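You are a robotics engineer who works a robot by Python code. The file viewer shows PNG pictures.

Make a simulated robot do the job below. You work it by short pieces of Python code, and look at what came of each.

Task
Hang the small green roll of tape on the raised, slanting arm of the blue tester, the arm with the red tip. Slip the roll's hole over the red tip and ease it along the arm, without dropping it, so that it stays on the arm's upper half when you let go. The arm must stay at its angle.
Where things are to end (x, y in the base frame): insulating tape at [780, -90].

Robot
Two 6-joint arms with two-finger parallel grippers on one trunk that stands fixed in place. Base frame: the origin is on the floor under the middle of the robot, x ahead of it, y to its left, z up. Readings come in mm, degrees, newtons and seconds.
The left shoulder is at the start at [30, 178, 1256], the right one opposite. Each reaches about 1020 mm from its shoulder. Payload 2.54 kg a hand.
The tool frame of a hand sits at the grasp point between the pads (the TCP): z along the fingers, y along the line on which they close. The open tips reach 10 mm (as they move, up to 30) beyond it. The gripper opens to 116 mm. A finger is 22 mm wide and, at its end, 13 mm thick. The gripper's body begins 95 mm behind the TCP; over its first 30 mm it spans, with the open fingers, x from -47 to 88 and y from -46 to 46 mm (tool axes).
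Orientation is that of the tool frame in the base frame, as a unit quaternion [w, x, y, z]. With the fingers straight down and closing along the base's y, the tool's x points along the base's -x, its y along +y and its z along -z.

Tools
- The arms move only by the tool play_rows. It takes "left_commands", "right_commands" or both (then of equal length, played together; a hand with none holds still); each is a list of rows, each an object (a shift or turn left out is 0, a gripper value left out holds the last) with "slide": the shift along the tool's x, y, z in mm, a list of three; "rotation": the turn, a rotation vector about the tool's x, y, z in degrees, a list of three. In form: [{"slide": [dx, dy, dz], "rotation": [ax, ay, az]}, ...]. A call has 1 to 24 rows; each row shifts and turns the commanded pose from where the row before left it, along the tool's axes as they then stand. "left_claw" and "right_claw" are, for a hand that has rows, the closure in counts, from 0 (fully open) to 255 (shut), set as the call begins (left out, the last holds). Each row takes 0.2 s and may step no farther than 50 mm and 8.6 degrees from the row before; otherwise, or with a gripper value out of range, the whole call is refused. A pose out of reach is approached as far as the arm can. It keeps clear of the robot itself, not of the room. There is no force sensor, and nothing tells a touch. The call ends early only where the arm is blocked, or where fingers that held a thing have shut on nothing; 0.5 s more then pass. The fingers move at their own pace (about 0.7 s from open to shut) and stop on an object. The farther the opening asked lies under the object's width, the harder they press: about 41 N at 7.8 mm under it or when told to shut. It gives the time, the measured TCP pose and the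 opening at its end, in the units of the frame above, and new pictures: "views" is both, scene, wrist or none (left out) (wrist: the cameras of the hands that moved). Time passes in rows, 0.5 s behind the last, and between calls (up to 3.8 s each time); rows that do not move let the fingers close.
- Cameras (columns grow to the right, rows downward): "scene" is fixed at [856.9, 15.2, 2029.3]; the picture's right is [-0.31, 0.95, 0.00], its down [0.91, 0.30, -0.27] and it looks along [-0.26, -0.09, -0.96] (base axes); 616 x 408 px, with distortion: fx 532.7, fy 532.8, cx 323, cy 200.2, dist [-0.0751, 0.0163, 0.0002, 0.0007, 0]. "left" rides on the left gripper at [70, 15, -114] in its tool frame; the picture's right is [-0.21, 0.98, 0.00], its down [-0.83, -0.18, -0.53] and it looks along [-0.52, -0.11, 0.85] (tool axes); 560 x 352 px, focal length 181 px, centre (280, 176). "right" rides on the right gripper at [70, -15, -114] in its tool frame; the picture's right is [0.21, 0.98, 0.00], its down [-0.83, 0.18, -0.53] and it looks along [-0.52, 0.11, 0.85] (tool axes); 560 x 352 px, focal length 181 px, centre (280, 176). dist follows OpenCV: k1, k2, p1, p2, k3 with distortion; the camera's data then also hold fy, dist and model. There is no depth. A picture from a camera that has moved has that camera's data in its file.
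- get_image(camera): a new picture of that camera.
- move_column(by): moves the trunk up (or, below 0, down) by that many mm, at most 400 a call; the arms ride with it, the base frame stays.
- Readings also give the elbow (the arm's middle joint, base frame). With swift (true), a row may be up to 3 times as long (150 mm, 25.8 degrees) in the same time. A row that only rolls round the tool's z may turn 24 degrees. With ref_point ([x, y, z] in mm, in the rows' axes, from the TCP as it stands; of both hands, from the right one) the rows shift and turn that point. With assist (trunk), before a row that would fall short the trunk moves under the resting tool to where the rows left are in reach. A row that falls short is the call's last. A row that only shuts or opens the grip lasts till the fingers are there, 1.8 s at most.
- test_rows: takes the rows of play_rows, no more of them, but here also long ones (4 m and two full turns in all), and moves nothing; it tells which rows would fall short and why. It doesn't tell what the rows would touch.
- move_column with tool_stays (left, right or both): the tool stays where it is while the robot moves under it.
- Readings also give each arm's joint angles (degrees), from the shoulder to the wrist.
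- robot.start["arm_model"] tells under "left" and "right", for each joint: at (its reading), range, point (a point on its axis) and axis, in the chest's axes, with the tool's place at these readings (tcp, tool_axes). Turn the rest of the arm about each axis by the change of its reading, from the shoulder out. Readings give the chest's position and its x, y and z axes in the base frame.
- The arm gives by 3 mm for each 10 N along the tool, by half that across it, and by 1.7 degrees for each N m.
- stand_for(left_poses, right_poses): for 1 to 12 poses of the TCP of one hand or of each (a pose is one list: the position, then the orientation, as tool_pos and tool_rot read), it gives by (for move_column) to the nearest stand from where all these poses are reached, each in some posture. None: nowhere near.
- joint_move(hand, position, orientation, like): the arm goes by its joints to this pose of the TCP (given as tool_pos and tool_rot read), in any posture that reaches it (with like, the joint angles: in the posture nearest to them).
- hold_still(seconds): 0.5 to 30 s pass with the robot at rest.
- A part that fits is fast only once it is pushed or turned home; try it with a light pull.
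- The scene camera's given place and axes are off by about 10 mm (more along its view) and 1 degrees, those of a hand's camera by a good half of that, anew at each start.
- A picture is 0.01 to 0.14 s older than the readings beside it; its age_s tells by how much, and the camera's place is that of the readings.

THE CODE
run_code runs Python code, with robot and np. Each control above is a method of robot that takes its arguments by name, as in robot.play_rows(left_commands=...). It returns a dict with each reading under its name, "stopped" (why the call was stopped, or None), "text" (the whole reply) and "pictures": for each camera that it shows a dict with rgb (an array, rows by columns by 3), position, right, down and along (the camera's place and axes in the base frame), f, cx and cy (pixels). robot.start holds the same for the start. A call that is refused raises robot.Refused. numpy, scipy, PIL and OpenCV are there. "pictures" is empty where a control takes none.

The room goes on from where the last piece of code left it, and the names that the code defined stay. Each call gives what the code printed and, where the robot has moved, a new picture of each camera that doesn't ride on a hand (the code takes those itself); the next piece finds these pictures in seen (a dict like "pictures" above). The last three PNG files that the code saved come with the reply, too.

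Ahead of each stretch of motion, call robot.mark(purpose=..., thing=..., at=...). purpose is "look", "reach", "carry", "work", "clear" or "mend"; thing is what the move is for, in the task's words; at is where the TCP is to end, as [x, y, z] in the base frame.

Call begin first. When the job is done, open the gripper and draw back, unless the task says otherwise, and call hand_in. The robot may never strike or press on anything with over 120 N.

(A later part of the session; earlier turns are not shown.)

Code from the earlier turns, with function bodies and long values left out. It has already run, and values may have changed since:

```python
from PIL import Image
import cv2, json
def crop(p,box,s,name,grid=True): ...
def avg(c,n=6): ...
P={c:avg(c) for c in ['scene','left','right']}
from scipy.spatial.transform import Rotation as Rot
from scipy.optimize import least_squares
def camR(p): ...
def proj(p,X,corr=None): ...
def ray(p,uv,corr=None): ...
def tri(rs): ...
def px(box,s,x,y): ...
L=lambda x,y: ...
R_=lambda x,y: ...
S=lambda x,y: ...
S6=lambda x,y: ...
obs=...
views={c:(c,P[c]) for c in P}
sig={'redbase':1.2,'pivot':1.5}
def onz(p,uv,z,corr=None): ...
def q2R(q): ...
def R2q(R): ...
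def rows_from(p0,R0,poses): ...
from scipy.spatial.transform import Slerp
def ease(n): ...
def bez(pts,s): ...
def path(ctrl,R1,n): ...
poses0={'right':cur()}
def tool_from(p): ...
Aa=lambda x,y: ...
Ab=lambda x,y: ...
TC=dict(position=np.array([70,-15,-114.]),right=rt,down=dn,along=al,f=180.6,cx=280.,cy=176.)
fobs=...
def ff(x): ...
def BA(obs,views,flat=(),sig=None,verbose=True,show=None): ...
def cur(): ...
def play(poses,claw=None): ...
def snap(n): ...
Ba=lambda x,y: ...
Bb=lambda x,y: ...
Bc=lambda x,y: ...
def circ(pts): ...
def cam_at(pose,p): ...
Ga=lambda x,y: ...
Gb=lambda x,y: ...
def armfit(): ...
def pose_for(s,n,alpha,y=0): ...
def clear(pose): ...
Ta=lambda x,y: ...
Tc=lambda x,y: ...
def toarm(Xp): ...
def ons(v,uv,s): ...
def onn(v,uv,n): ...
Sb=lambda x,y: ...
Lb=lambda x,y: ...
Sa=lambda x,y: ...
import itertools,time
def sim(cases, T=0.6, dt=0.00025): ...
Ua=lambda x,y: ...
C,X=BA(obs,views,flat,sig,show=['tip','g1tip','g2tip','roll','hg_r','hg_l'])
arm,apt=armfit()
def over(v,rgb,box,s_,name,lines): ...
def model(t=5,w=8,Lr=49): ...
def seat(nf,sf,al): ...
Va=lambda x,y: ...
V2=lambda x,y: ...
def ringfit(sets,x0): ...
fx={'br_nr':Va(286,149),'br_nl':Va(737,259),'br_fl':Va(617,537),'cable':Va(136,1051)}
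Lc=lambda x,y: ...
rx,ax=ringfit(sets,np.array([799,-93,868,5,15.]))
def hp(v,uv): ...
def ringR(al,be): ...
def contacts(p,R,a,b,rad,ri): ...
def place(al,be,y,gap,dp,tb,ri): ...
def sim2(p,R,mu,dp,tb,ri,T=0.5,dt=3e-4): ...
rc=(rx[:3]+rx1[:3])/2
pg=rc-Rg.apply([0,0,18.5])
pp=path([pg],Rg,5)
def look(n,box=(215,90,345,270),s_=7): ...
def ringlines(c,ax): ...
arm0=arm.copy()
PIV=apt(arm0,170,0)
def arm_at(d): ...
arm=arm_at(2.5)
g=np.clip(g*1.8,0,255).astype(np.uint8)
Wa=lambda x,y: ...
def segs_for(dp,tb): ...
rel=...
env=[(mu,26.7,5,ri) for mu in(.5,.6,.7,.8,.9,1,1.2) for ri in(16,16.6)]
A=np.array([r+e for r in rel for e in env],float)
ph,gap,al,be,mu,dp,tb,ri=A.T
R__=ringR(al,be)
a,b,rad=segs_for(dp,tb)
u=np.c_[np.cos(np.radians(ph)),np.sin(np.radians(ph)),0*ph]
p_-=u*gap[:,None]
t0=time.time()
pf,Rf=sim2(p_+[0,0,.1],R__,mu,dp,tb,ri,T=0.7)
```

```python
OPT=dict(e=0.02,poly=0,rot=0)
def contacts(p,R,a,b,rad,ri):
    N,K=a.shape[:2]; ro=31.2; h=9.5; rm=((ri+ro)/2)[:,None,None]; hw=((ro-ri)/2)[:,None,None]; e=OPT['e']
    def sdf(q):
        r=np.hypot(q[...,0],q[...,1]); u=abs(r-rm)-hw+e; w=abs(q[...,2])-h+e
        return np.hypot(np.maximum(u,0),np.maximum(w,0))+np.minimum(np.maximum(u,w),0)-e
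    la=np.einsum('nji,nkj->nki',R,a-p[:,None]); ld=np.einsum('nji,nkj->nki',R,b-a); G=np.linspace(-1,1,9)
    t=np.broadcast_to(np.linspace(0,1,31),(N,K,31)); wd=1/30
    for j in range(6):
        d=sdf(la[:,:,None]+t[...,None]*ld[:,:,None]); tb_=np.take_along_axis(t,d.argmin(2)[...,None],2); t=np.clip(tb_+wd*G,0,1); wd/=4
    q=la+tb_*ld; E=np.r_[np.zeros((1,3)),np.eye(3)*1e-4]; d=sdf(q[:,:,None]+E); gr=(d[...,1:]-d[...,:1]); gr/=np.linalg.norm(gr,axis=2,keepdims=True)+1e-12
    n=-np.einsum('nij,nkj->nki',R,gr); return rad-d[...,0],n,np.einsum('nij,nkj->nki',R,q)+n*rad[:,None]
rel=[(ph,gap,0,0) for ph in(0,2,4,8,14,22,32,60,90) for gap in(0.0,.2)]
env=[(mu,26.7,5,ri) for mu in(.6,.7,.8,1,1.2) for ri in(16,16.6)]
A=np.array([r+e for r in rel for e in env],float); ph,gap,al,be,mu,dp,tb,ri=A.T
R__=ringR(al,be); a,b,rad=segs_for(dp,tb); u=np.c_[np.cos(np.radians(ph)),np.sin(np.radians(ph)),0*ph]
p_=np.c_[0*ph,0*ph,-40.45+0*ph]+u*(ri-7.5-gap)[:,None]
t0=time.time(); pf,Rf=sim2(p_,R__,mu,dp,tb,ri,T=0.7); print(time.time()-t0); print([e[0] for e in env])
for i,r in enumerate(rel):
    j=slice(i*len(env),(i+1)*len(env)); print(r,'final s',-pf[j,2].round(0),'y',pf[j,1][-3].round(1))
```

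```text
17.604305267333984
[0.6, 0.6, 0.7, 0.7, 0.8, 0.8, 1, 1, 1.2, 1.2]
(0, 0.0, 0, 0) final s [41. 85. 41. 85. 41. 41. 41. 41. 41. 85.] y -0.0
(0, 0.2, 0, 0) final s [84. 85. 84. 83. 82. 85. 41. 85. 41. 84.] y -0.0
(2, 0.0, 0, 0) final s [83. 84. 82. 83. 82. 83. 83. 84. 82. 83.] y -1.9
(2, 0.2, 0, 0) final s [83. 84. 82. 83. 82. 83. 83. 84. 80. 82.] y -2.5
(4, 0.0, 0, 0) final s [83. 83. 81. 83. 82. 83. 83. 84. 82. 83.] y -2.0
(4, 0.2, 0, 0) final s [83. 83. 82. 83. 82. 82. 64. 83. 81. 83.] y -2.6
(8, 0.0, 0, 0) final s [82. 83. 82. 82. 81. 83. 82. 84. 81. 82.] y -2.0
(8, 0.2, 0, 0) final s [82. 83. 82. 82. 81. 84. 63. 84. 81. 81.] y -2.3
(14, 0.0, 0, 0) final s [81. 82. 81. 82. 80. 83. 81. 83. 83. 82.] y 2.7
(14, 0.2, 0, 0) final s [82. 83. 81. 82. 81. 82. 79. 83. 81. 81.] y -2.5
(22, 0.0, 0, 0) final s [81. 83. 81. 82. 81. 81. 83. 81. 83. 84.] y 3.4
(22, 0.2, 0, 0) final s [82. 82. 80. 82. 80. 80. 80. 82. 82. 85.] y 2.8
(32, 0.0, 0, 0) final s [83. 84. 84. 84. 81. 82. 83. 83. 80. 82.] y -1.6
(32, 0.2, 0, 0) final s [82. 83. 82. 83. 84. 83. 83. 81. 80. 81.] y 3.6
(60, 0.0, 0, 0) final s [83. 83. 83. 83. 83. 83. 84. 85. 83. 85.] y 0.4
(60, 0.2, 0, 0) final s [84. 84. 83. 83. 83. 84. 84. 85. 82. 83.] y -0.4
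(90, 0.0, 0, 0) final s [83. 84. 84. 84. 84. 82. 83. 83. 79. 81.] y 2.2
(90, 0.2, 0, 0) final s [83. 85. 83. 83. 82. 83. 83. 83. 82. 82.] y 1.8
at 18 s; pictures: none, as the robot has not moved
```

```python
print('probe2 end',ons('T4',Wa(458,260),120.3))
sets=[('T4',31.3,9.5,[Wa(*a) for a in[(350,455),(480,468),(600,510),(680,580),(690,630),(640,683),(152,545),(200,622),(280,668),(350,690),(220,475)]]),
('T4',31.3,-9.5,[Wa(*a) for a in[(300,303),(230,337),(550,312),(640,355),(695,420)]])]
rx4,ax4=ringfit(sets,rx)
robot.mark(purpose='mend',thing='small green roll of tape',at=[float(round(v)) for v in pg])
play([cur()],claw=138)
look('T5')
over('T5',P['T5']['rgb'],(228,100,328,270),7,'b.png',model()[:3]+ringlines(rx4[:3],ax4))
```

```text
probe2 end [120.3   25.21   0.67]
ring [799.34 -93.51 867.08   3.71  13.87] axis [ 0.24 -0.06  0.97] rms 0.5534816943461044 arm frame [85.6   1.66  0.07] [-0.81 -0.59 -0.06]
stopped None t 19.0 cmd [792.46 -94.65 884.08] read [791.0, -93.9, 885.5] [0.166, 0.009, 0.986, 0.023] 61.7 [-6.2, 75.8, 0.0, 133.1, 0.3, 70.5, 7.3] [3.8, -0.7, 1254.6]
tool from cam [791.41 -94.64 886.67] [ 0.11 -0.27 -0.53]
at 19 s; pictures: scene, r.png, a.png, b.png
```

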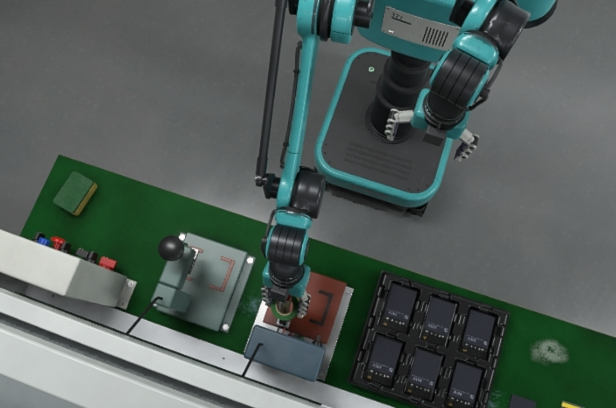

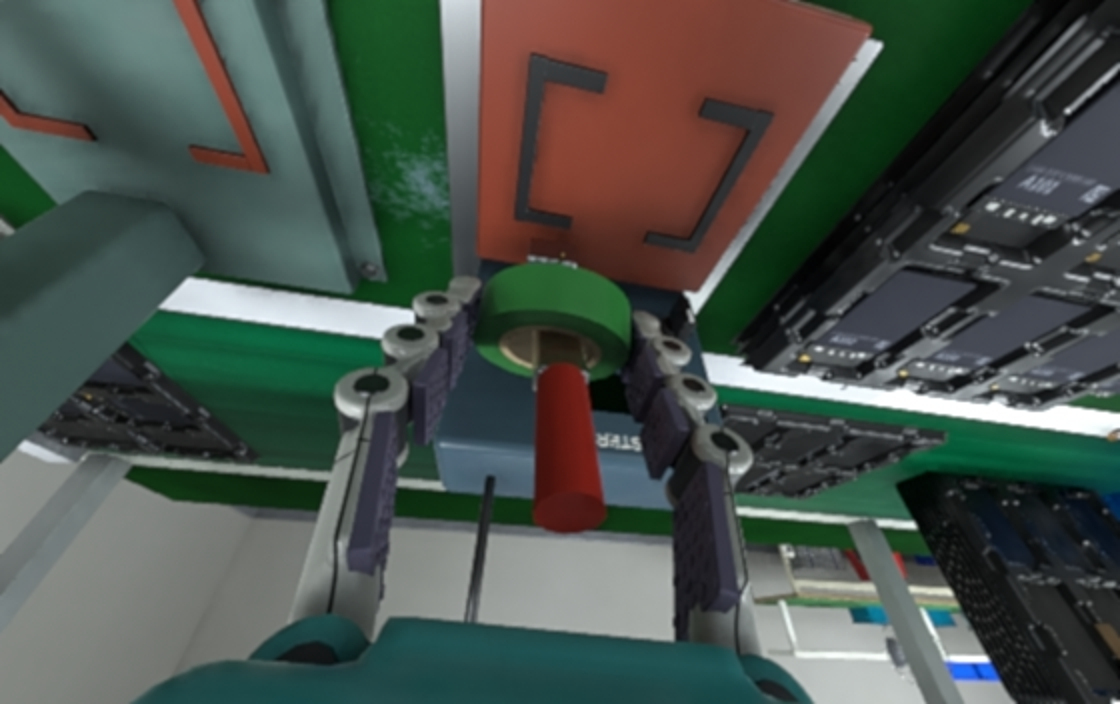

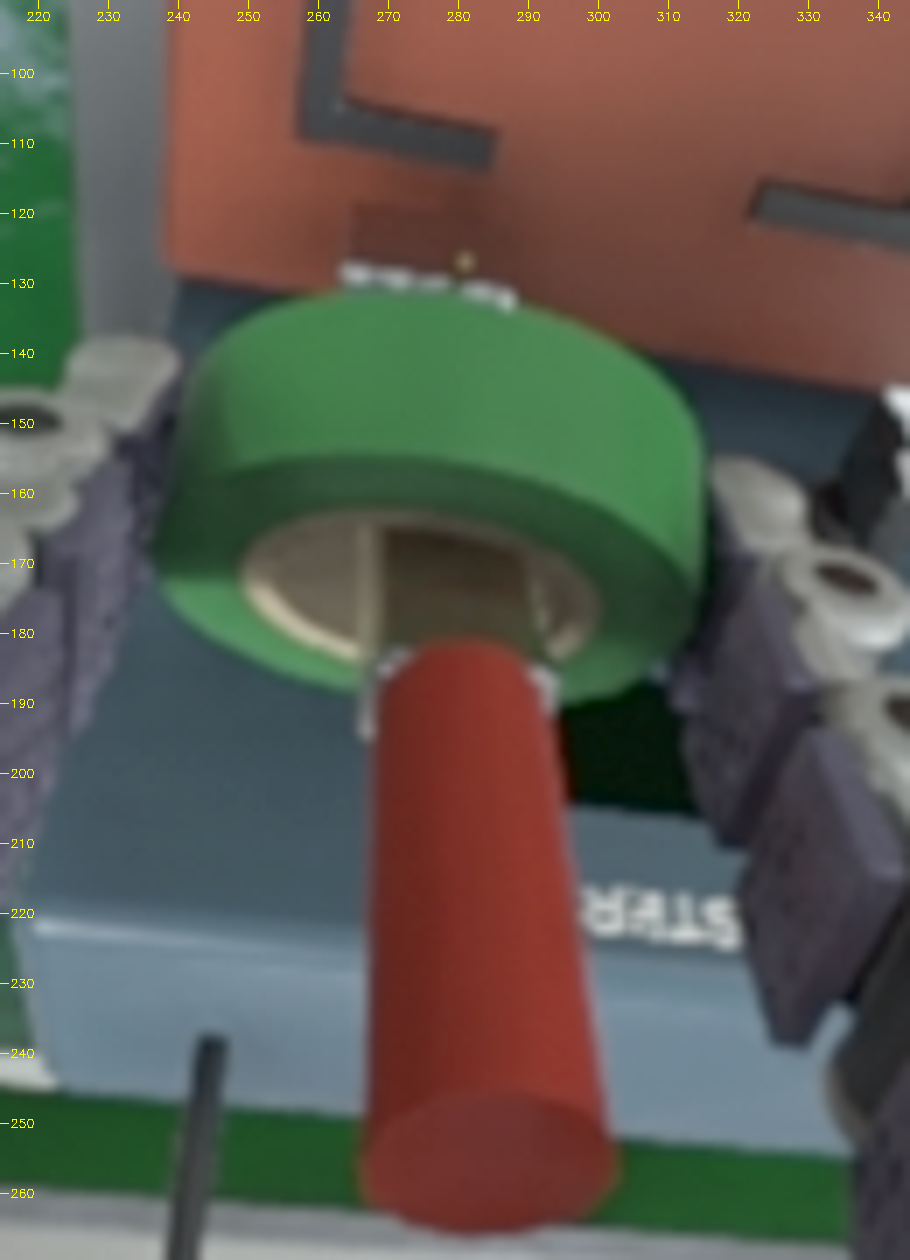

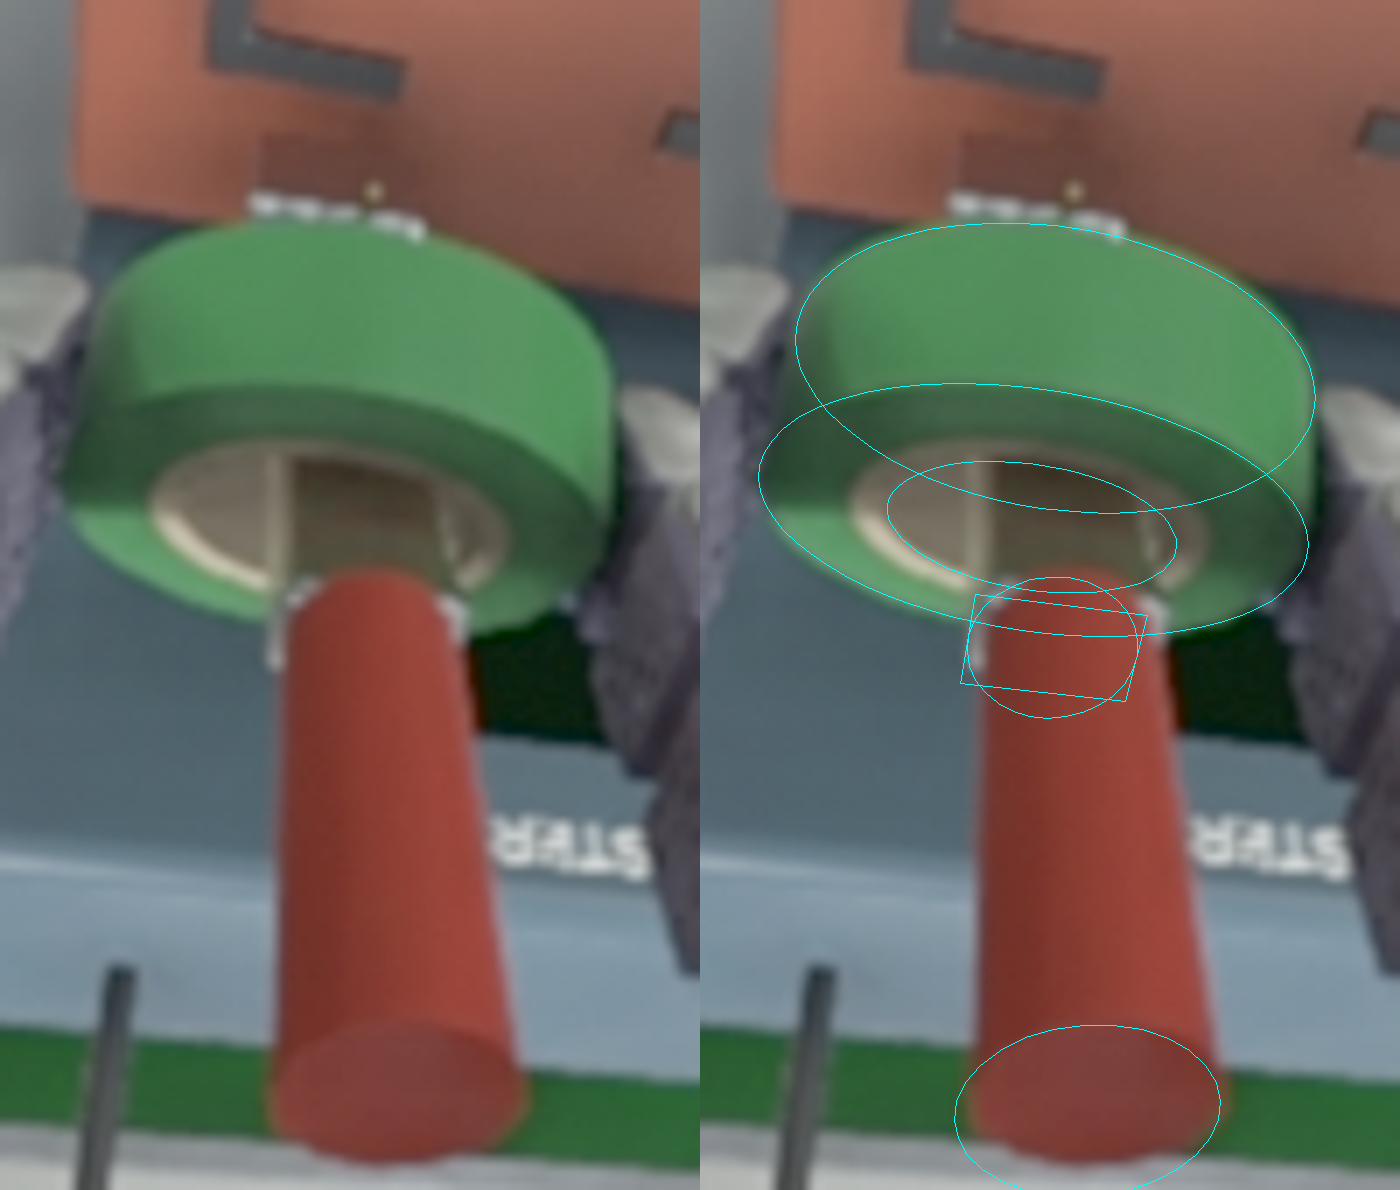

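```python
def redc(p,box=(228,238,250,258)):
    return p['rgb'][box[1]:box[3],box[0]:box[2]].astype(float)
for d in (0,1,2,3): print(d,proj(P['left'],arm_at(d)[:3],C['left'])[0])
print('seen',obs['tip']['left'],Lc(391,536))
p5,R5=cur(); RC=R5.inv().apply(rx4[:3]); axm=(ax4*2+ax)/np.linalg.norm(ax4*2+ax); RA=R5.inv().apply(axm); print(RC,RA)
def hand_for(d,s,n,y,al):
    a=arm_at(d); c=apt(a,s,n,y); t=np.radians(a[3]-al); axw=np.array([-np.sin(t),0,np.cos(t)])
    R=Rot.align_vectors([axw,[0,1,0]],[RA,[0,1,0]],weights=[1e4,1])[0]; return c-R.apply(RC),R
arm=arm_at(3.0); c=toarm(rx4[:3]); q=toarm(arm[:3]+axm); al0=np.arctan2(-q[1],-q[0])
NB=c[1]-14.07*np.cos(al0)+9.5*np.sin(al0); SF=c[0]-16.7*np.sin(al0)+9.5*np.cos(al0); print(c,np.degrees(al0),'back contact n',NB,'front contact s',SF)
def seat2(al,gb,gs):
    a=np.radians(al); return SF-gs+16.7*np.sin(a)-9.5*np.cos(a), NB-gb+14.07*np.cos(a)-9.5*np.sin(a)
ph1=[]
for dd in (0.9,2.2,3.1):
    Q=Rot.from_euler('y',dd,degrees=True); ph1.append((PIV+Q.apply(p5-PIV),Q*R5))
fin=hand_for(0,*seat2(18,1.2,1.5),1.0,18); sl=Slerp([0,1],Rot.concatenate([ph1[-1][1],fin[1]])); ph2=[]
for u in (.1,.3,.55,.78,.93,1):
    al=np.degrees(al0)+(18-np.degrees(al0))*u; s_,n_=seat2(al,1.2*min(1,1.5*u),1.5*min(1,3*u)); R=sl(u)
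    ph2.append((apt(arm_at(-0.1*(1-u)),s_,n_,c[2]+(1.0-c[2])*u)-R.apply(RC),R))
for p,R in ph1+ph2: print(p,R.apply([0,0,1]),'tip in tool',R.inv().apply(arm0[:3]-p))
print(robot.test_rows(right_commands=rows_from(*cur(),ph1+ph2))['text'])
```

```text
0 [239.61 250.47]
1 [239.32 249.46]
2 [239.04 248.43]
3 [238.76 247.39]
seen (239.5, 250.3) (238.6, 248.1)
[-1040.03   -38.59  -562.46] [-0.55 -0.01 -0.83]
[85.59  0.92  0.07] 37.0949891650451 back contact n -4.572114381790749 front contact s 83.09249135702515
[793.95 -94.65 884.7 ] [ 0.31  0.04 -0.95] tip in tool [ -2.56   4.07 -67.34]
[796.12 -94.65 885.55] [ 0.29  0.04 -0.96] tip in tool [  1.29   3.95 -67.19]
[797.63 -94.65 886.12] [ 0.27  0.04 -0.96] tip in tool [  3.96   3.86 -67.04]
[-14.25  -6.12  18.67] [ 0.31  0.04 -0.95] tip in tool [-1038.41   -35.63  -646.9 ]
[ 43.02 -18.8  -33.35] [ 0.37  0.03 -0.93] tip in tool [-1044.73   -36.71  -644.65]
[119.85 -35.41 -93.32] [ 0.45  0.01 -0.9 ] tip in tool [-1052.24   -38.06  -642.15]
[ 194.77  -51.35 -142.48] [ 0.51  0.   -0.86] tip in tool [-1058.97   -39.32  -639.36]
[ 245.53  -62.04 -171.22] [ 0.56 -0.01 -0.83] tip in tool [-1063.26   -40.15  -637.21]
[ 269.73  -67.09 -183.7 ] [ 0.57 -0.01 -0.82] tip in tool [-1065.2    -40.54  -636.12]
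right hand would fall short: row 4, 5, 6, 7, 8, 9 (row 4: joint 2 at its end (1 is at the shoulder); short by 1018.0 mm and 2.0 degrees; no clear posture reaches the last pose from here; with assist the robot looks for a place from which the rows are in reach)
at 19 s; pictures: scene
```

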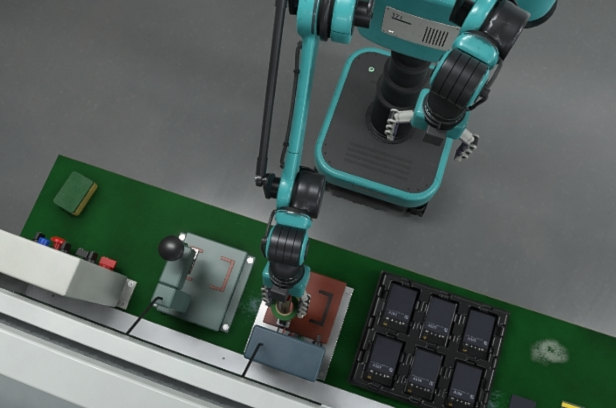

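```python
RC=R5.inv().apply(rx4[:3]-p5); print(RC)
def shift(p,q,box):
    a=cv2.cvtColor(p['rgb'],cv2.COLOR_RGB2GRAY).astype(np.float32); b=cv2.cvtColor(q['rgb'],cv2.COLOR_RGB2GRAY).astype(np.float32)
    W=np.array([[1,0,box[0]],[0,1,box[1]]],np.float32)
    cc,W=cv2.findTransformECC(a[box[1]:box[3],box[0]:box[2]],b,W,cv2.MOTION_TRANSLATION,(3,100,1e-6),None,3); return W[:,2]-box[:2]
def redend(p):
    box=(228,238,250,260); im=cv2.resize(p['rgb'][box[1]:box[3],box[0]:box[2]].astype(np.float32),None,fx=10,fy=10,interpolation=cv2.INTER_CUBIC)
    r=im[...,0]-im[...,1]; m=r>0.45*np.percentile(r,98); ys,xs=np.nonzero(m); t=-0.35*xs+0.937*ys; k=np.argsort(-t)[:1200]
    return np.array([box[0]+xs[k].mean()/10,box[1]+ys[k].mean()/10])
def armdeg(p):
    sh=shift(P['left'],p,(236,186,282,213)); d=redend(p)-sh-redend(P['left']); return sh,d,d@np.array([-.283,-1.025])/(.283**2+1.025**2)
P['left5']=avg('left',10)
for k in ['left2','left3','left4','left5']: print(k,armdeg(P[k]))
```

```text
[-0.95  0.37 18.34]
left2 (array([-0.16,  0.16]), array([ 0.24, -0.75]), np.float64(0.6241473551642759))
left3 (array([-0.08,  0.14]), array([-0.57, -2.3 ]), np.float64(2.230947184705007))
left4 (array([-0.09,  0.15]), array([-0.6 , -2.39]), np.float64(2.3156261458295297))
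left5 (array([-0.14,  0.1 ]), array([ 0.46, -5.34]), np.float64(4.727271444763707))
at 19 s; pictures: none, as the robot has not moved
```

```python
ims=[np.array(Image.fromarray(P[k]['rgb']).crop((222,215,262,265)).resize((400,500),Image.BICUBIC)) for k in ['left','left4','left5']]
Image.fromarray(np.hstack(ims)).save('l.png')
```

```text
at 19 s; pictures: l.png
```

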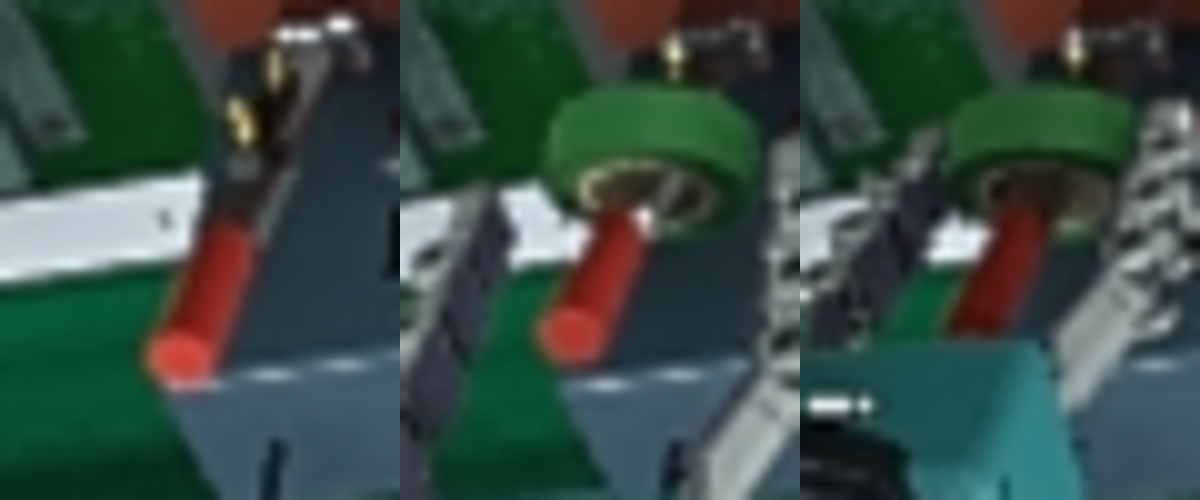

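```python
ph1=[]
for dd in (0.8,2.0,2.85):
    Q=Rot.from_euler('y',dd,degrees=True); ph1.append((PIV+Q.apply(p5-PIV),Q*R5))
fin=hand_for(0.4,*seat2(18,1.2,1.5),1.0,18); sl=Slerp([0,1],Rot.concatenate([ph1[-1][1],fin[1]])); ph2=[]
for u in (.05,.25,.52,.77,.93,1):
    al=np.degrees(al0)+(18-np.degrees(al0))*u; s_,n_=seat2(al,1.2*min(1,1.5*u),1.5*min(1,3*u)); R=sl(u)
    ph2.append((apt(arm_at(0.15+0.25*u),s_,n_,c[2]+(1.0-c[2])*u)-R.apply(RC),R))
for p,R in ph1+ph2: print(p,R.apply([0,0,1]),'tip in tool',R.inv().apply(arm0[:3]-p))
assert max(np.linalg.norm(p-p5) for p,R in ph1+ph2)<15
tst=robot.test_rows(right_commands=rows_from(*cur(),ph1+ph2))['text']; print(tst); assert 'every row' in tst
robot.mark(purpose='mend',thing='small green roll of tape',at=[float(round(v)) for v in ph2[-1][0]])
play(ph1+ph2)
arm=arm_at(0.4)
look('T6',(215,90,345,330),5)
def model(t=5,w=9,Lr=50):
    an=np.linspace(0,2*np.pi,30); Ls=[[apt(arm,s,7.5*np.cos(a),7.5*np.sin(a)) for a in an] for s in (0,Lr)]
    Ls+=[[apt(arm,Lr,a*t,b*w) for a,b in[(1,1),(1,-1),(-1,-1),(-1,1),(1,1)]]]+[[apt(arm,s,arm[7]),apt(arm,s,26.3)] for s in arm[8:10]]+[[X['hg_r'],X['hg_l']]]
    return Ls
over('T6',P['T6']['rgb'],(228,90,328,320),6,'b.png',model()+ringlines(cur()[0]+cur()[1].apply(RC),cur()[1].apply(RA)))
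P['s6']=avg('scene',12)
Image.fromarray(np.hstack([np.array(Image.fromarray(P[k]['rgb']).crop((262,275,312,335)).resize((700,840),Image.BICUBIC)) for k in ['scene','s6']])).save('s.png')
```

```text
[793.78 -94.65 884.63] [ 0.31  0.04 -0.95] tip in tool [ -2.86   4.07 -67.34]
[795.78 -94.65 885.43] [ 0.29  0.04 -0.96] tip in tool [  0.7    3.96 -67.22]
[797.21 -94.65 885.96] [ 0.28  0.04 -0.96] tip in tool [  3.22   3.88 -67.08]
[796.55 -94.55 886.31] [ 0.29  0.04 -0.95] tip in tool [  1.54   3.62 -66.62]
[793.95 -94.16 887.64] [ 0.36  0.03 -0.93] tip in tool [ -4.95   2.54 -64.44]
[790.81 -93.64 888.54] [ 0.44  0.01 -0.9 ] tip in tool [-13.24   1.08 -61.56]
[787.97 -93.18 888.88] [ 0.52  0.   -0.86] tip in tool [-20.65  -0.3  -58.48]
[786.06 -92.89 888.98] [ 0.56 -0.01 -0.83] tip in tool [-25.3   -1.19 -56.12]
[785.24 -92.77 889.01] [ 0.58 -0.01 -0.81] tip in tool [-27.26  -1.58 -55.  ]
every row is in reach
stopped None t 21.3 cmd [785.24 -92.77 889.01] read [783.6, -91.0, 889.4] [0.304, -0.004, 0.953, -0.007] 61.7 [-8.4, 71.9, 0.0, 147.0, -6.9, 54.9, 10.3] [3.8, -0.7, 1254.6]
tool from cam [784.32 -91.84 889.08] [-0.01 -0.14 -0.45]
at 21 s; pictures: scene, a.png, b.png, s.png
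```

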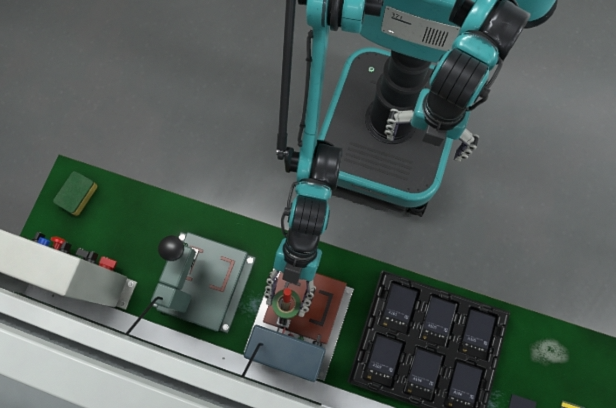

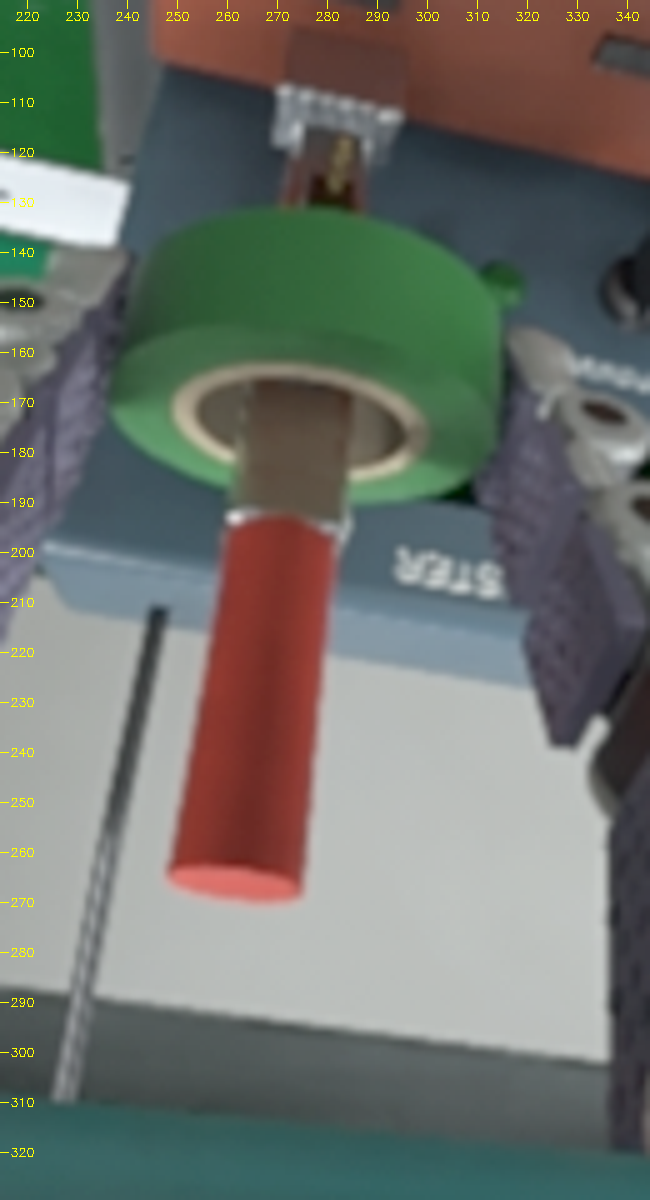

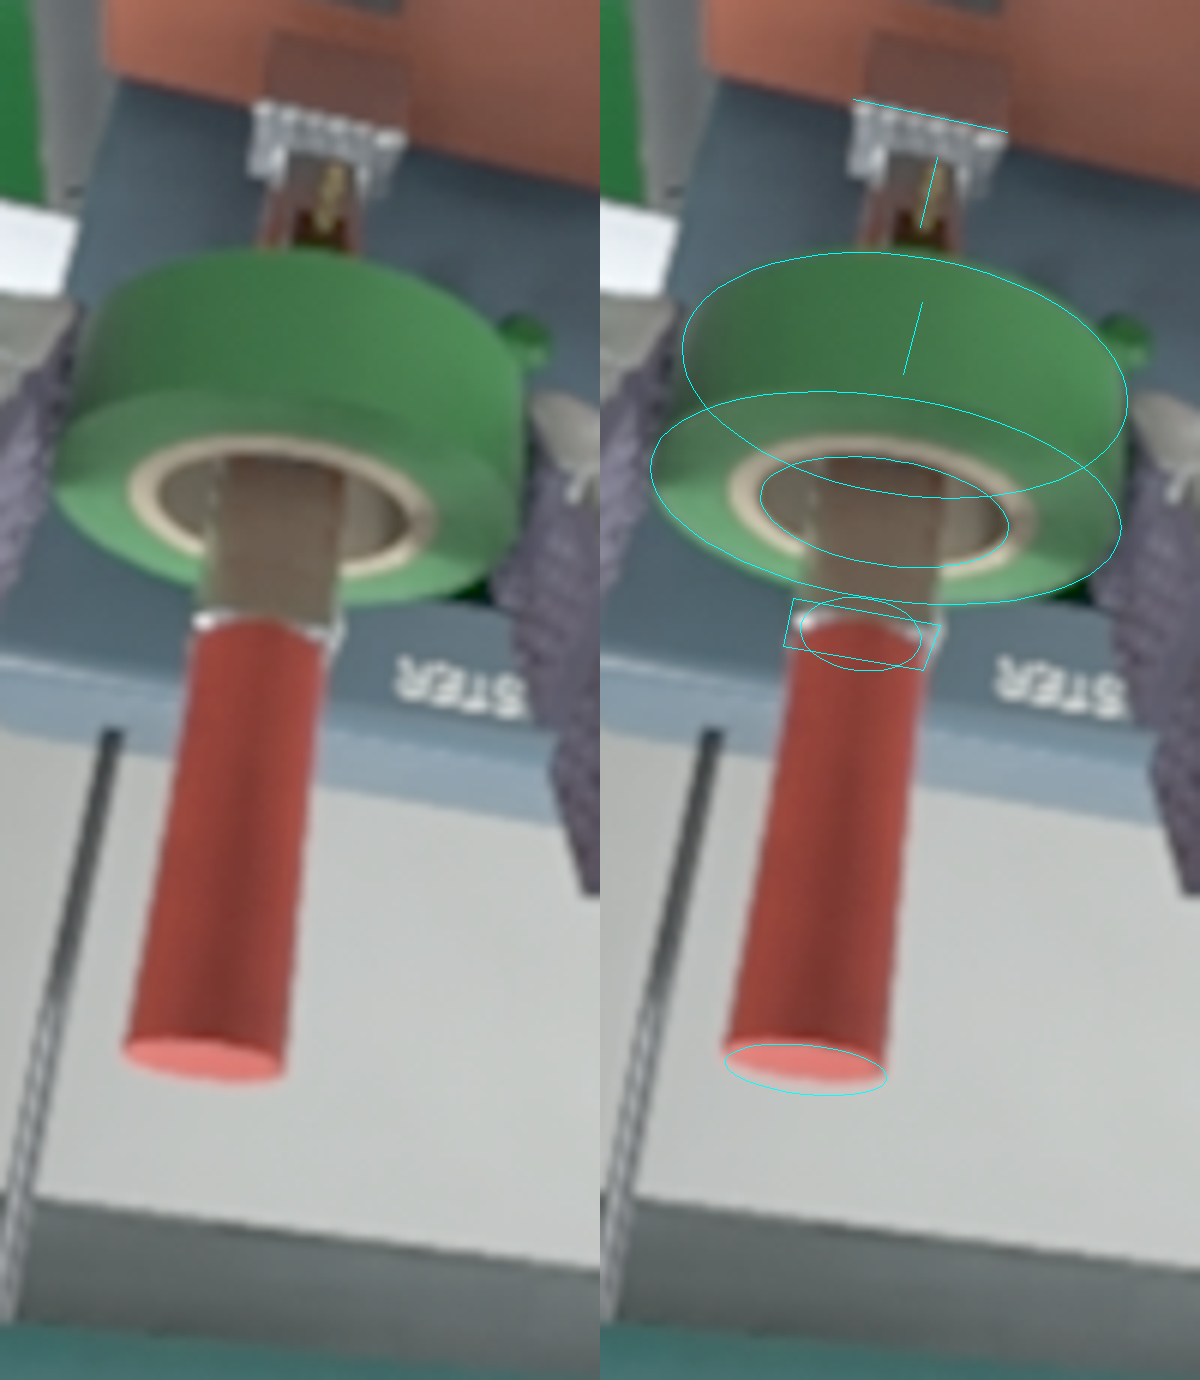

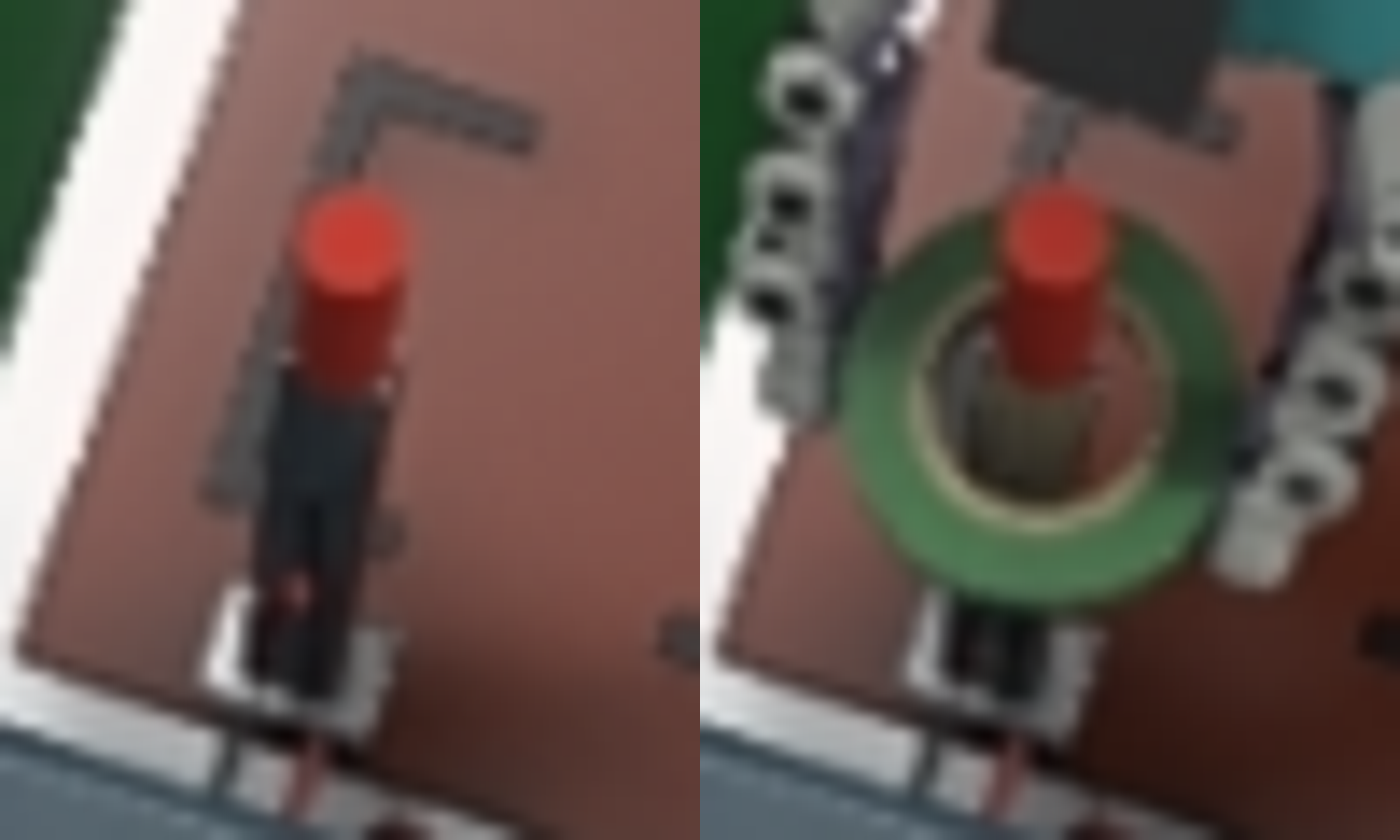

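```python
P['T6']['rgb']=avg('right',16)['rgb']
G=lambda p,g=0.65:(255*(p['rgb']/255.)**g).astype(np.uint8)
crop(G(P['T6']),(240,70,320,140),14,'a.png')
crop(G(P['T6']),(232,150,322,280),9,'b.png')
a=np.array(Image.fromarray(G(P['T5'])).crop((230,120,322,200)).resize((736,640),Image.BICUBIC)); b=np.array(Image.fromarray(G(P['T6'])).crop((230,120,322,200)).resize((736,640),Image.BICUBIC))
Image.fromarray(np.hstack([a,b])).save('c.png')
def redcen(p):
    im=p['rgb'][284:306,278:295].astype(float); r=(im[...,0]-im[...,1])/(im[...,0]+im[...,1]+1); w=np.clip((r-0.3)/0.15,0,1); ys,xs=np.mgrid[284:306,278:295]; return np.array([(w*xs).sum(),(w*ys).sum()])/w.sum()
print(redcen(P['scene']),redcen(P['s6']),[proj(P['scene'],apt(arm_at(d),22,0),C['scene'])[0] for d in(0,1)])
```

```text
[286.55 295.25] [286.7  295.01] [array([286.05, 295.9 ]), array([286.46, 294.83])]
at 21 s; pictures: a.png, b.png, c.png
```

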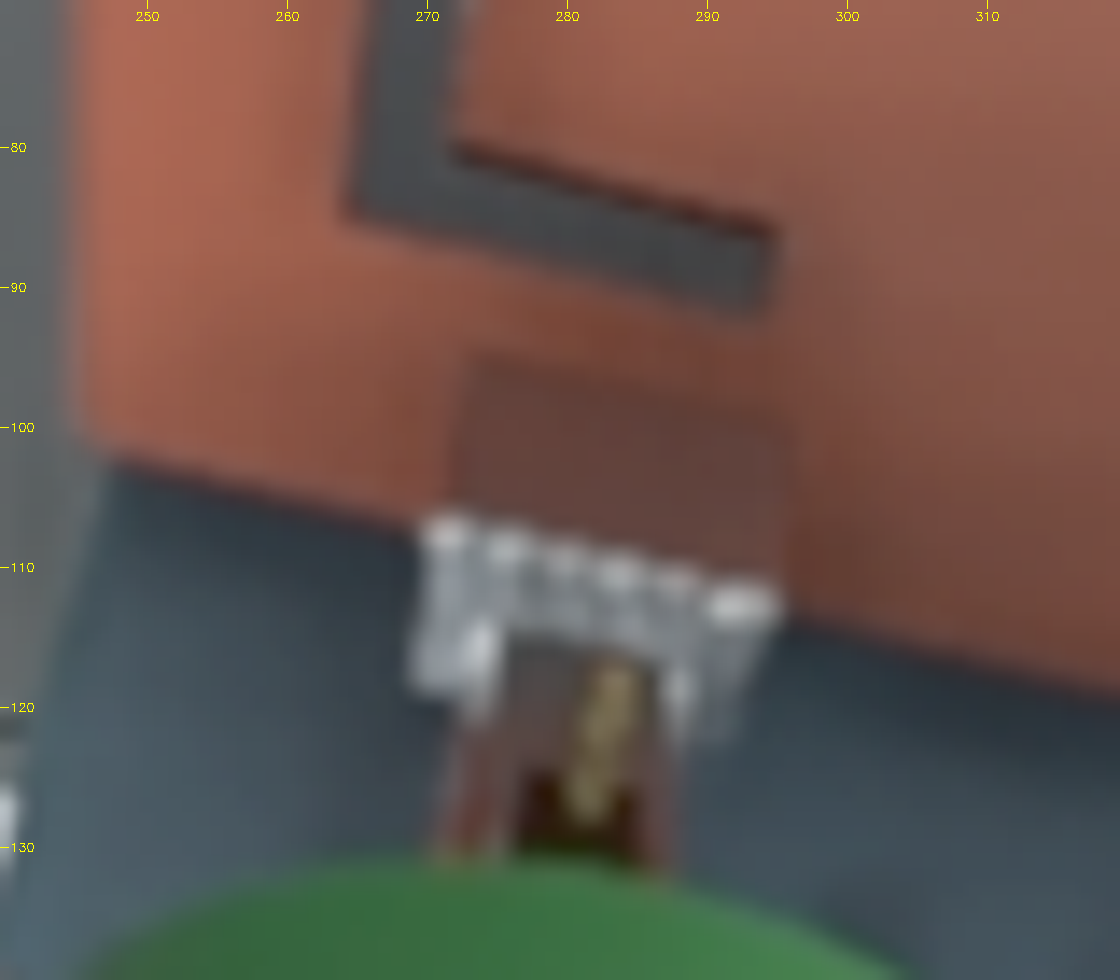

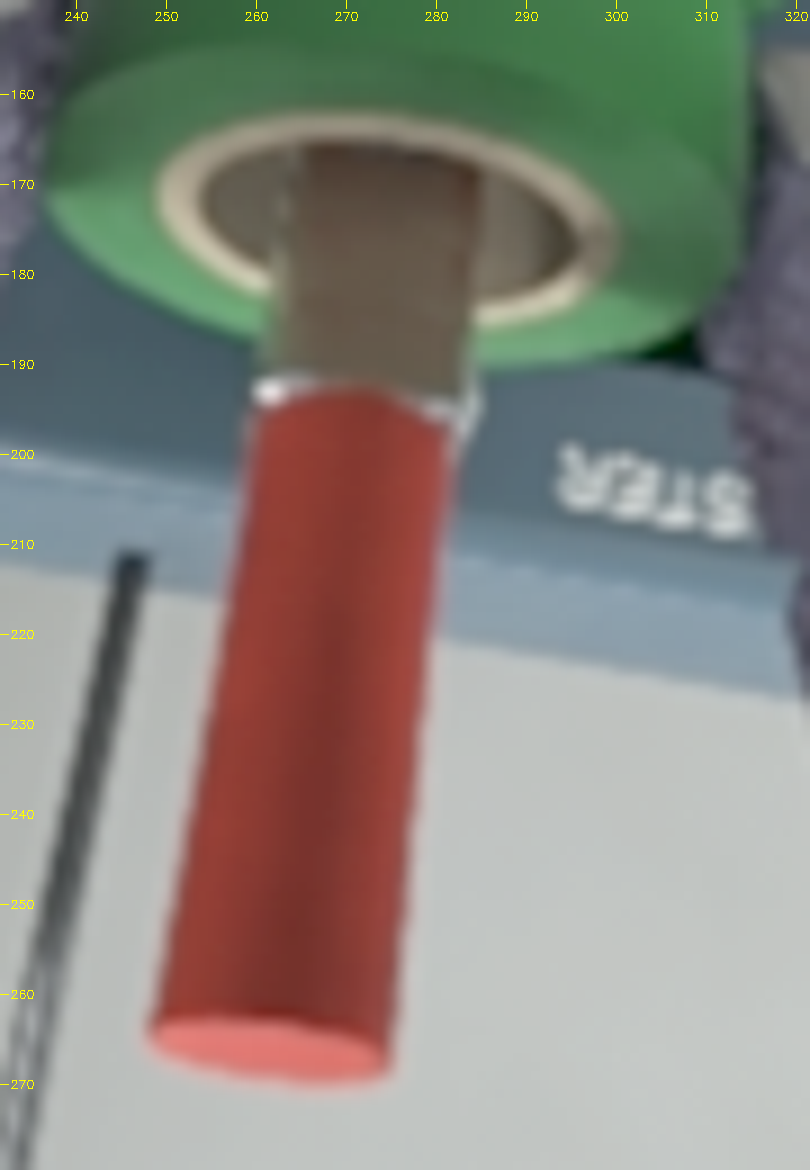

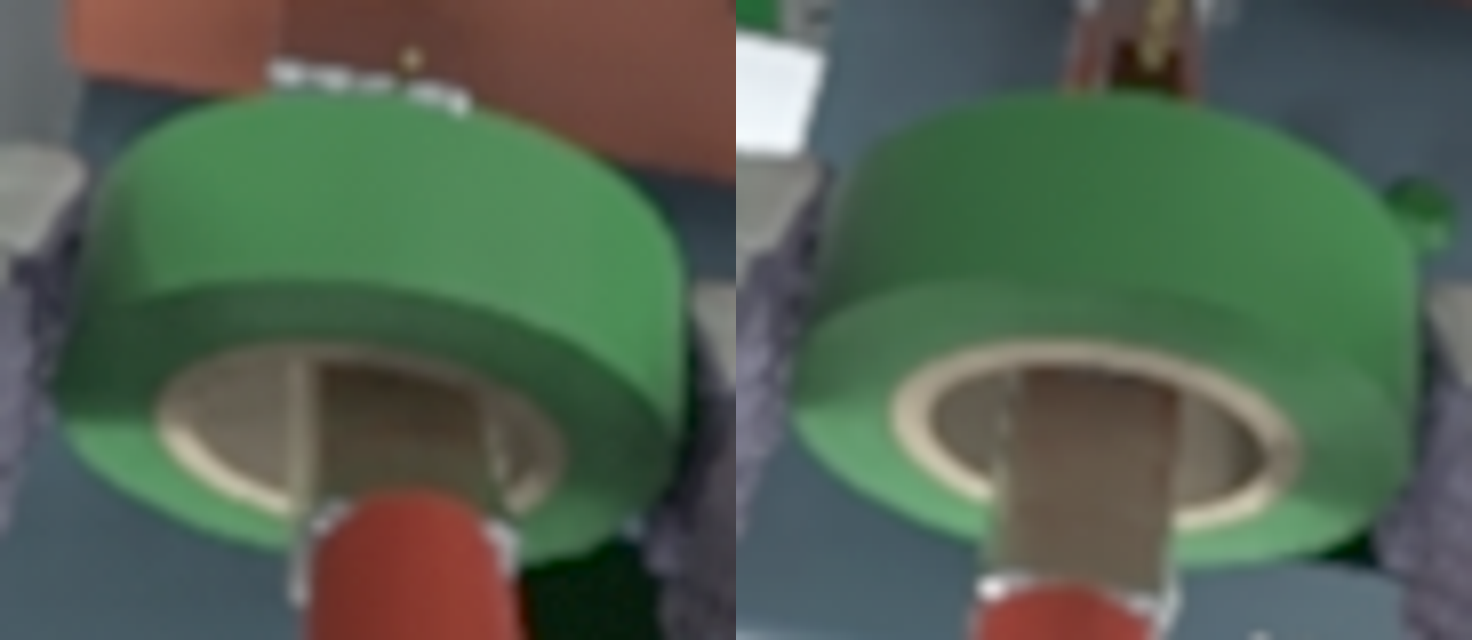

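```python
Ya=lambda x,y:px((240,70),14,x,y); Yb=lambda x,y:px((232,150),9,x,y); Yc=lambda x,y:px((215,90),5,x,y)
O={k:dict(v) for k,v in obs.items() if k not in('bar_r','bar_l','redbase','pivot')}
for k,uv in dict(br_fr=Ya(395,186),pl_fr=Ya(75,440),hg_r=Ya(424,530),hg_l=Ya(780,607),cable=Yb(133,556),ledg=Yc(503,285),tip=Yb(269,1053),g2tip=Ya(619,668),g2base=Ya(586,808)).items(): O[k]['T6']=uv
for k,uv in dict(br_fr=Wa(322,119),pl_fr=Wa(162,271),hg_r=Wa(342,270),hg_l=Wa(517,297),cable=Wa(212,1043),tip=Wa(490,1164),g2tip=Wa(466,259),br_nr=V2(538,66),br_nl=V2(759,120),br_fl=V2(691,246)).items(): O[k]['T5']=uv
for k,uv in dict(tip=Ua(527,953),**fx).items(): O[k]['T3']=uv
# perspective-true centres of the tip's end face
for v,d,pts in [('T1',0,[Ua(*a) for a in [(335,1003),(557,1012),(447,926),(446,1092)]]),('T3',2.5,[Ua(*a) for a in [(368,945),(686,960),(527,812),(527,1094)]]),('T5',2.7,[Wa(*a) for a in [(361,1166),(619,1162),(490,1092),(490,1236)]]),('T6',.25,[Yb(*a) for a in [(147,1036),(392,1068),(272,1019),(266,1086)]])]:
    arm=arm_at(d); cc,dd=circ([ons(v,uv,0)[1:] for uv in pts]); O['tip'][v]=tuple(proj(views[v][1],apt(arm,0,*cc),C[v])[0]); print(v,cc,dd,O['tip'][v])
O['sh_r']=dict(B=Bb(270,1013),T5=Wa(375,651),T6=Yb(257,386),T3=Ua(403,630),A=Ab(432,472),T1=px((255,105),16,205,838))
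O['sh_l']=dict(B=Bb(436,1029),T5=Wa(562,674),T6=Yb(477,404),T3=Ua(606,664))
O['red_f']=dict(B=Bb(352,1003),T5=Wa(470,636),T6=Yb(360,386),T3=Ua(512,592),A=Ab(483,465),T1=Ua(478,590))
sig.update(sh_r=.6,sh_l=.6,red_f=.6,g2tip=.5)
armpts={'tip','g1tip','g1base','g2tip','g2base','blocktop','blockedge','sh_r','sh_l','red_f'}
VV=['scene','left','right','A','B','G0','T0','T1','T3','T5','T6']; rv=VV[2:]; names=[k for k in O if len(O[k])>=2]
arm=arm0.copy(); X0=np.array([X[k] if k in X else {'sh_r':apt(arm,49,5,-9),'sh_l':apt(arm,49,5,9),'red_f':apt(arm,49,7.5)}[k] for k in names]); isarm=np.array([k in armpts for k in names])
idx={v:[i for i,k in enumerate(names) if v in O[k]] for v in VV}; uvs={v:np.array([O[names[i]][v] for i in idx[v]]) for v in VV}; sg={v:np.array([sig.get(names[i],.4) for i in idx[v]])[:,None] for v in VV}
n0=24+6*len(rv)
def unp(x):
    Cc={'scene':x[:6],'left':x[6:12],'hand':x[12:18]}; Vw={v:views[v][1] for v in VV[:2]}; H={}
    for i,v in enumerate(rv):
        e=x[24+6*i:30+6*i]; H[v]=(poses0[v][0]+e[:3],Rot.from_rotvec(np.radians(e[3:]))*poses0[v][1]); Vw[v]=cam_at(H[v],views[v][1]); Cc[v]=Cc['hand']
    return Cc,Vw,H,{'T3':x[21],'T5':x[22],'T6':x[23]}
def f(x):
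    Cc,Vw,H,D=unp(x); XX=x[n0:].reshape(-1,3); r=[]
    for v in VV:
        Y=XX.copy()
        if v in D: Y[isarm]=PIV+Rot.from_euler('y',-D[v],degrees=True).apply(Y[isarm]-PIV)
        r+=list(((proj(Vw[v],Y[idx[v]],Cc[v])-uvs[v])/sg[v]).ravel())
    r+=list(x[:18]/[8,8,14,.7,.7,.7,4,4,8,.45,.45,.45,4,4,6,.45,.45,.45])+list((x[24:n0].reshape(-1,6)/[.5,.5,.5,.15,.15,.2]).ravel())
    for o,sx,sy,uv in fobs: r+=list((proj(TC,[sx*x[20],sy*o/2,x[18] if o>100 else x[19]],Cc['hand'])[0]-uv)/0.8)
    return np.array(r+[x[18]-10,x[20]-11,(x[21]-2.3)/.25,(x[22]-x[21]-.15)/.1,(x[23]-.25)/.15])
s=least_squares(f,np.r_[C['scene'],C['left'],C['hand'],10,23,11,2.4,2.5,.25,np.zeros(6*len(rv)),X0.ravel()],loss='soft_l1',f_scale=2)
Cc,Vw,H,D=unp(s.x); XX=dict(zip(names,s.x[n0:].reshape(-1,3))); print(s.cost,len(s.fun),Cc['hand'],D)
for i,v in enumerate(rv): print(v,s.x[24+6*i:30+6*i])
for k in sorted(armpts)+['hg_r','hg_l']: print(k,toarm(XX[k]))
for v in ('T5','T6'):
    arm=arm_at(D[v]); p,R=H[v]; c_=toarm(p+R.apply(RC)); q=toarm(arm[:3]+R.apply(RA)); a=np.arctan2(-q[1],-q[0])
    print(v,'centre',c_,'alpha',np.degrees(a).round(1),'beta',np.degrees(q[2]).round(1),'back n',(c_[1]-14.07*np.cos(a)+9.5*np.sin(a)).round(2),'front n',(c_[1]+16.7*np.cos(a)+9.5*np.sin(a)).round(2),'front s',(c_[0]-16.7*np.sin(a)+9.5*np.cos(a)).round(2))
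```

```text
T1 [-0.08  0.03] 14.811524127197442 (np.float64(274.0578822379478), np.float64(201.92230757223138))
T3 [-0.29  0.49] 16.007188345755914 (np.float64(283.15406337129286), np.float64(195.79009961436995))
T5 [1.11 0.43] 14.284120563990324 (np.float64(284.60578303338144), np.float64(256.1767310835812))
T6 [ 2.79 -0.48] 14.219222996269053 (np.float64(261.46155462872406), np.float64(266.62624038906415))
61.95528564993031 417 [ 3.03  0.01  0.57 -0.08  0.05 -0.06] {'T3': np.float64(2.3776090930730573), 'T5': np.float64(2.5538552329484667), 'T6': np.float64(0.2680649494154284)}
right [ 0.07  0.11  0.01  0.07 -0.01 -0.08]
A [ 1.04 -0.52 -0.48 -0.03 -0.19 -0.02]
B [-0.57  0.1  -0.17  0.04  0.08 -0.  ]
G0 [-0.29  0.11 -0.21  0.03 -0.01 -0.02]
T0 [0.17 0.39 0.53 0.09 0.07 0.03]
T1 [-0.27  0.42 -0.14  0.06 -0.   -0.05]
T3 [ 0.2  -0.44  0.13 -0.12 -0.08 -0.09]
T5 [ 0.26 -0.57  0.46 -0.1   0.01  0.23]
T6 [-0.51  0.26 -0.11 -0.07  0.09 -0.01]
blockedge [76.38 13.84 -0.02]
blocktop [74.49 10.64  0.25]
g1base [80.25 15.68  0.45]
g1tip [81.26 27.88  0.1 ]
g2base [120.26  14.14   0.59]
g2tip [119.93  25.59   0.36]
red_f [45.03 10.46 -0.25]
sh_l [48.21  5.91  9.24]
sh_r [47.09  5.98 -7.82]
tip [ 0.38 -0.65  0.34]
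hg_r [166.21   8.29 -14.57]
hg_l [165.35   9.38  15.38]
T5 centre [85.27  1.18 -0.5 ] alpha 36.7 beta -3.6 back n -4.43 front n 20.25 front s 82.92
T6 centre [77.67  5.43  1.24] alpha 18.0 beta 0.1 back n -5.02 front n 24.25 front s 81.55
at 21 s; pictures: none, as the robot has not moved
```

```python
arm=arm_at(D['T6']); p6,R6=H['T6']; a=np.radians(17)
ctar=apt(arm,82.92+0.9+16.7*np.sin(a)-9.5*np.cos(a),-4.25+14.07*np.cos(a)-9.5*np.sin(a),0.6)
dc=ctar-(p6+R6.apply(RC)); print(dc,toarm(ctar))
p0,R0=cur(); R7=Rot.from_euler('y',-1,degrees=True)*R0; p7=p0+R0.apply(RC)+dc-R7.apply(RC)
th=np.radians(arm[3]); es=np.array([np.sin(th),0,-np.cos(th)])
robot.mark(purpose='mend',thing='small green roll of tape',at=[float(round(v)) for v in p7])
play([(p7-1.6*es,R7),(p7-0.8*es,R7),(p7,R7)])
look('T7',(215,90,345,330),5)
P['T7']['rgb']=avg('right',16)['rgb']
# predicted against seen picture shifts since T6
H7=(p6+(p7-p0),Rot.from_euler('y',-1,degrees=True)*R6); V7=cam_at(H7,P['T7'])
def aw(k): return PIV+Rot.from_euler('y',-D['T6'],degrees=True).apply(XX[k]-PIV) if k in armpts else XX[k]
def shift2(p,q,box,guess):
    a=cv2.cvtColor(p['rgb'],cv2.COLOR_RGB2GRAY).astype(np.float32); b=cv2.cvtColor(q['rgb'],cv2.COLOR_RGB2GRAY).astype(np.float32)
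    W=np.array([[1,0,box[0]+guess[0]],[0,1,box[1]+guess[1]]],np.float32)
    cc,W=cv2.findTransformECC(a[box[1]:box[3],box[0]:box[2]],b,W,cv2.MOTION_TRANSLATION,(3,100,1e-6),None,1); return W[:,2]-box[:2]
boxes={'tip':(243,252,280,276),'sh_r':(257,190,268,199),'hg_r':(262,100,298,116),'br_fr':(258,72,300,96),'cable':(237,203,256,222),'g2tip':(279,115,287,127),'pl_fr':(236,92,256,112)}
meas={}
for k,b in boxes.items():
    pr=proj(V7,aw(k),Cc['hand'])[0]-proj(Vw['T6'],aw(k),Cc['hand'])[0]
    try: meas[k]=shift2(P['T6'],P['T7'],b,pr); print(k,'pred',pr,'seen',meas[k])
    except Exception as e: print(k,'fail')
print('roll',shift2(P['T6'],P['T7'],(244,158,259,182),(0,0)))
P['s7']=avg('scene',12); print(redcen(P['s6']),redcen(P['s7']))
```

```text
[-0.27 -0.64 -2.17] [79.62  6.43  0.6 ]
stopped None t 22.1 cmd [784.73 -93.4  886.63] read [782.7, -92.3, 888.6] [0.313, -0.002, 0.95, -0.005] 61.7 [-8.3, 72.1, 0.0, 147.9, -6.7, 53.9, 10.3] [3.5, -0.8, 1254.6]
tool from cam [783.22 -93.47 889.76] [-0.15 -0.04 -0.37]
tip pred [0.11 4.79] seen [1.62 2.15]
sh_r pred [0.21 3.63] seen [1.14 1.97]
hg_r pred [0.44 0.54] seen [0.62 0.06]
br_fr pred [0.43 0.28] seen [ 0.43 -0.16]
cable pred [0.42 0.59] seen [ 0.89 -0.14]
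g2tip pred [0.47 1.75] seen [ 0.94 -0.07]
pl_fr pred [ 0.27 -0.01] seen [ 0.48 -0.27]
roll [-0.01 -0.03]
[286.7  295.01] [286.81 294.68]
at 22 s; pictures: scene, r.png, a.png
```

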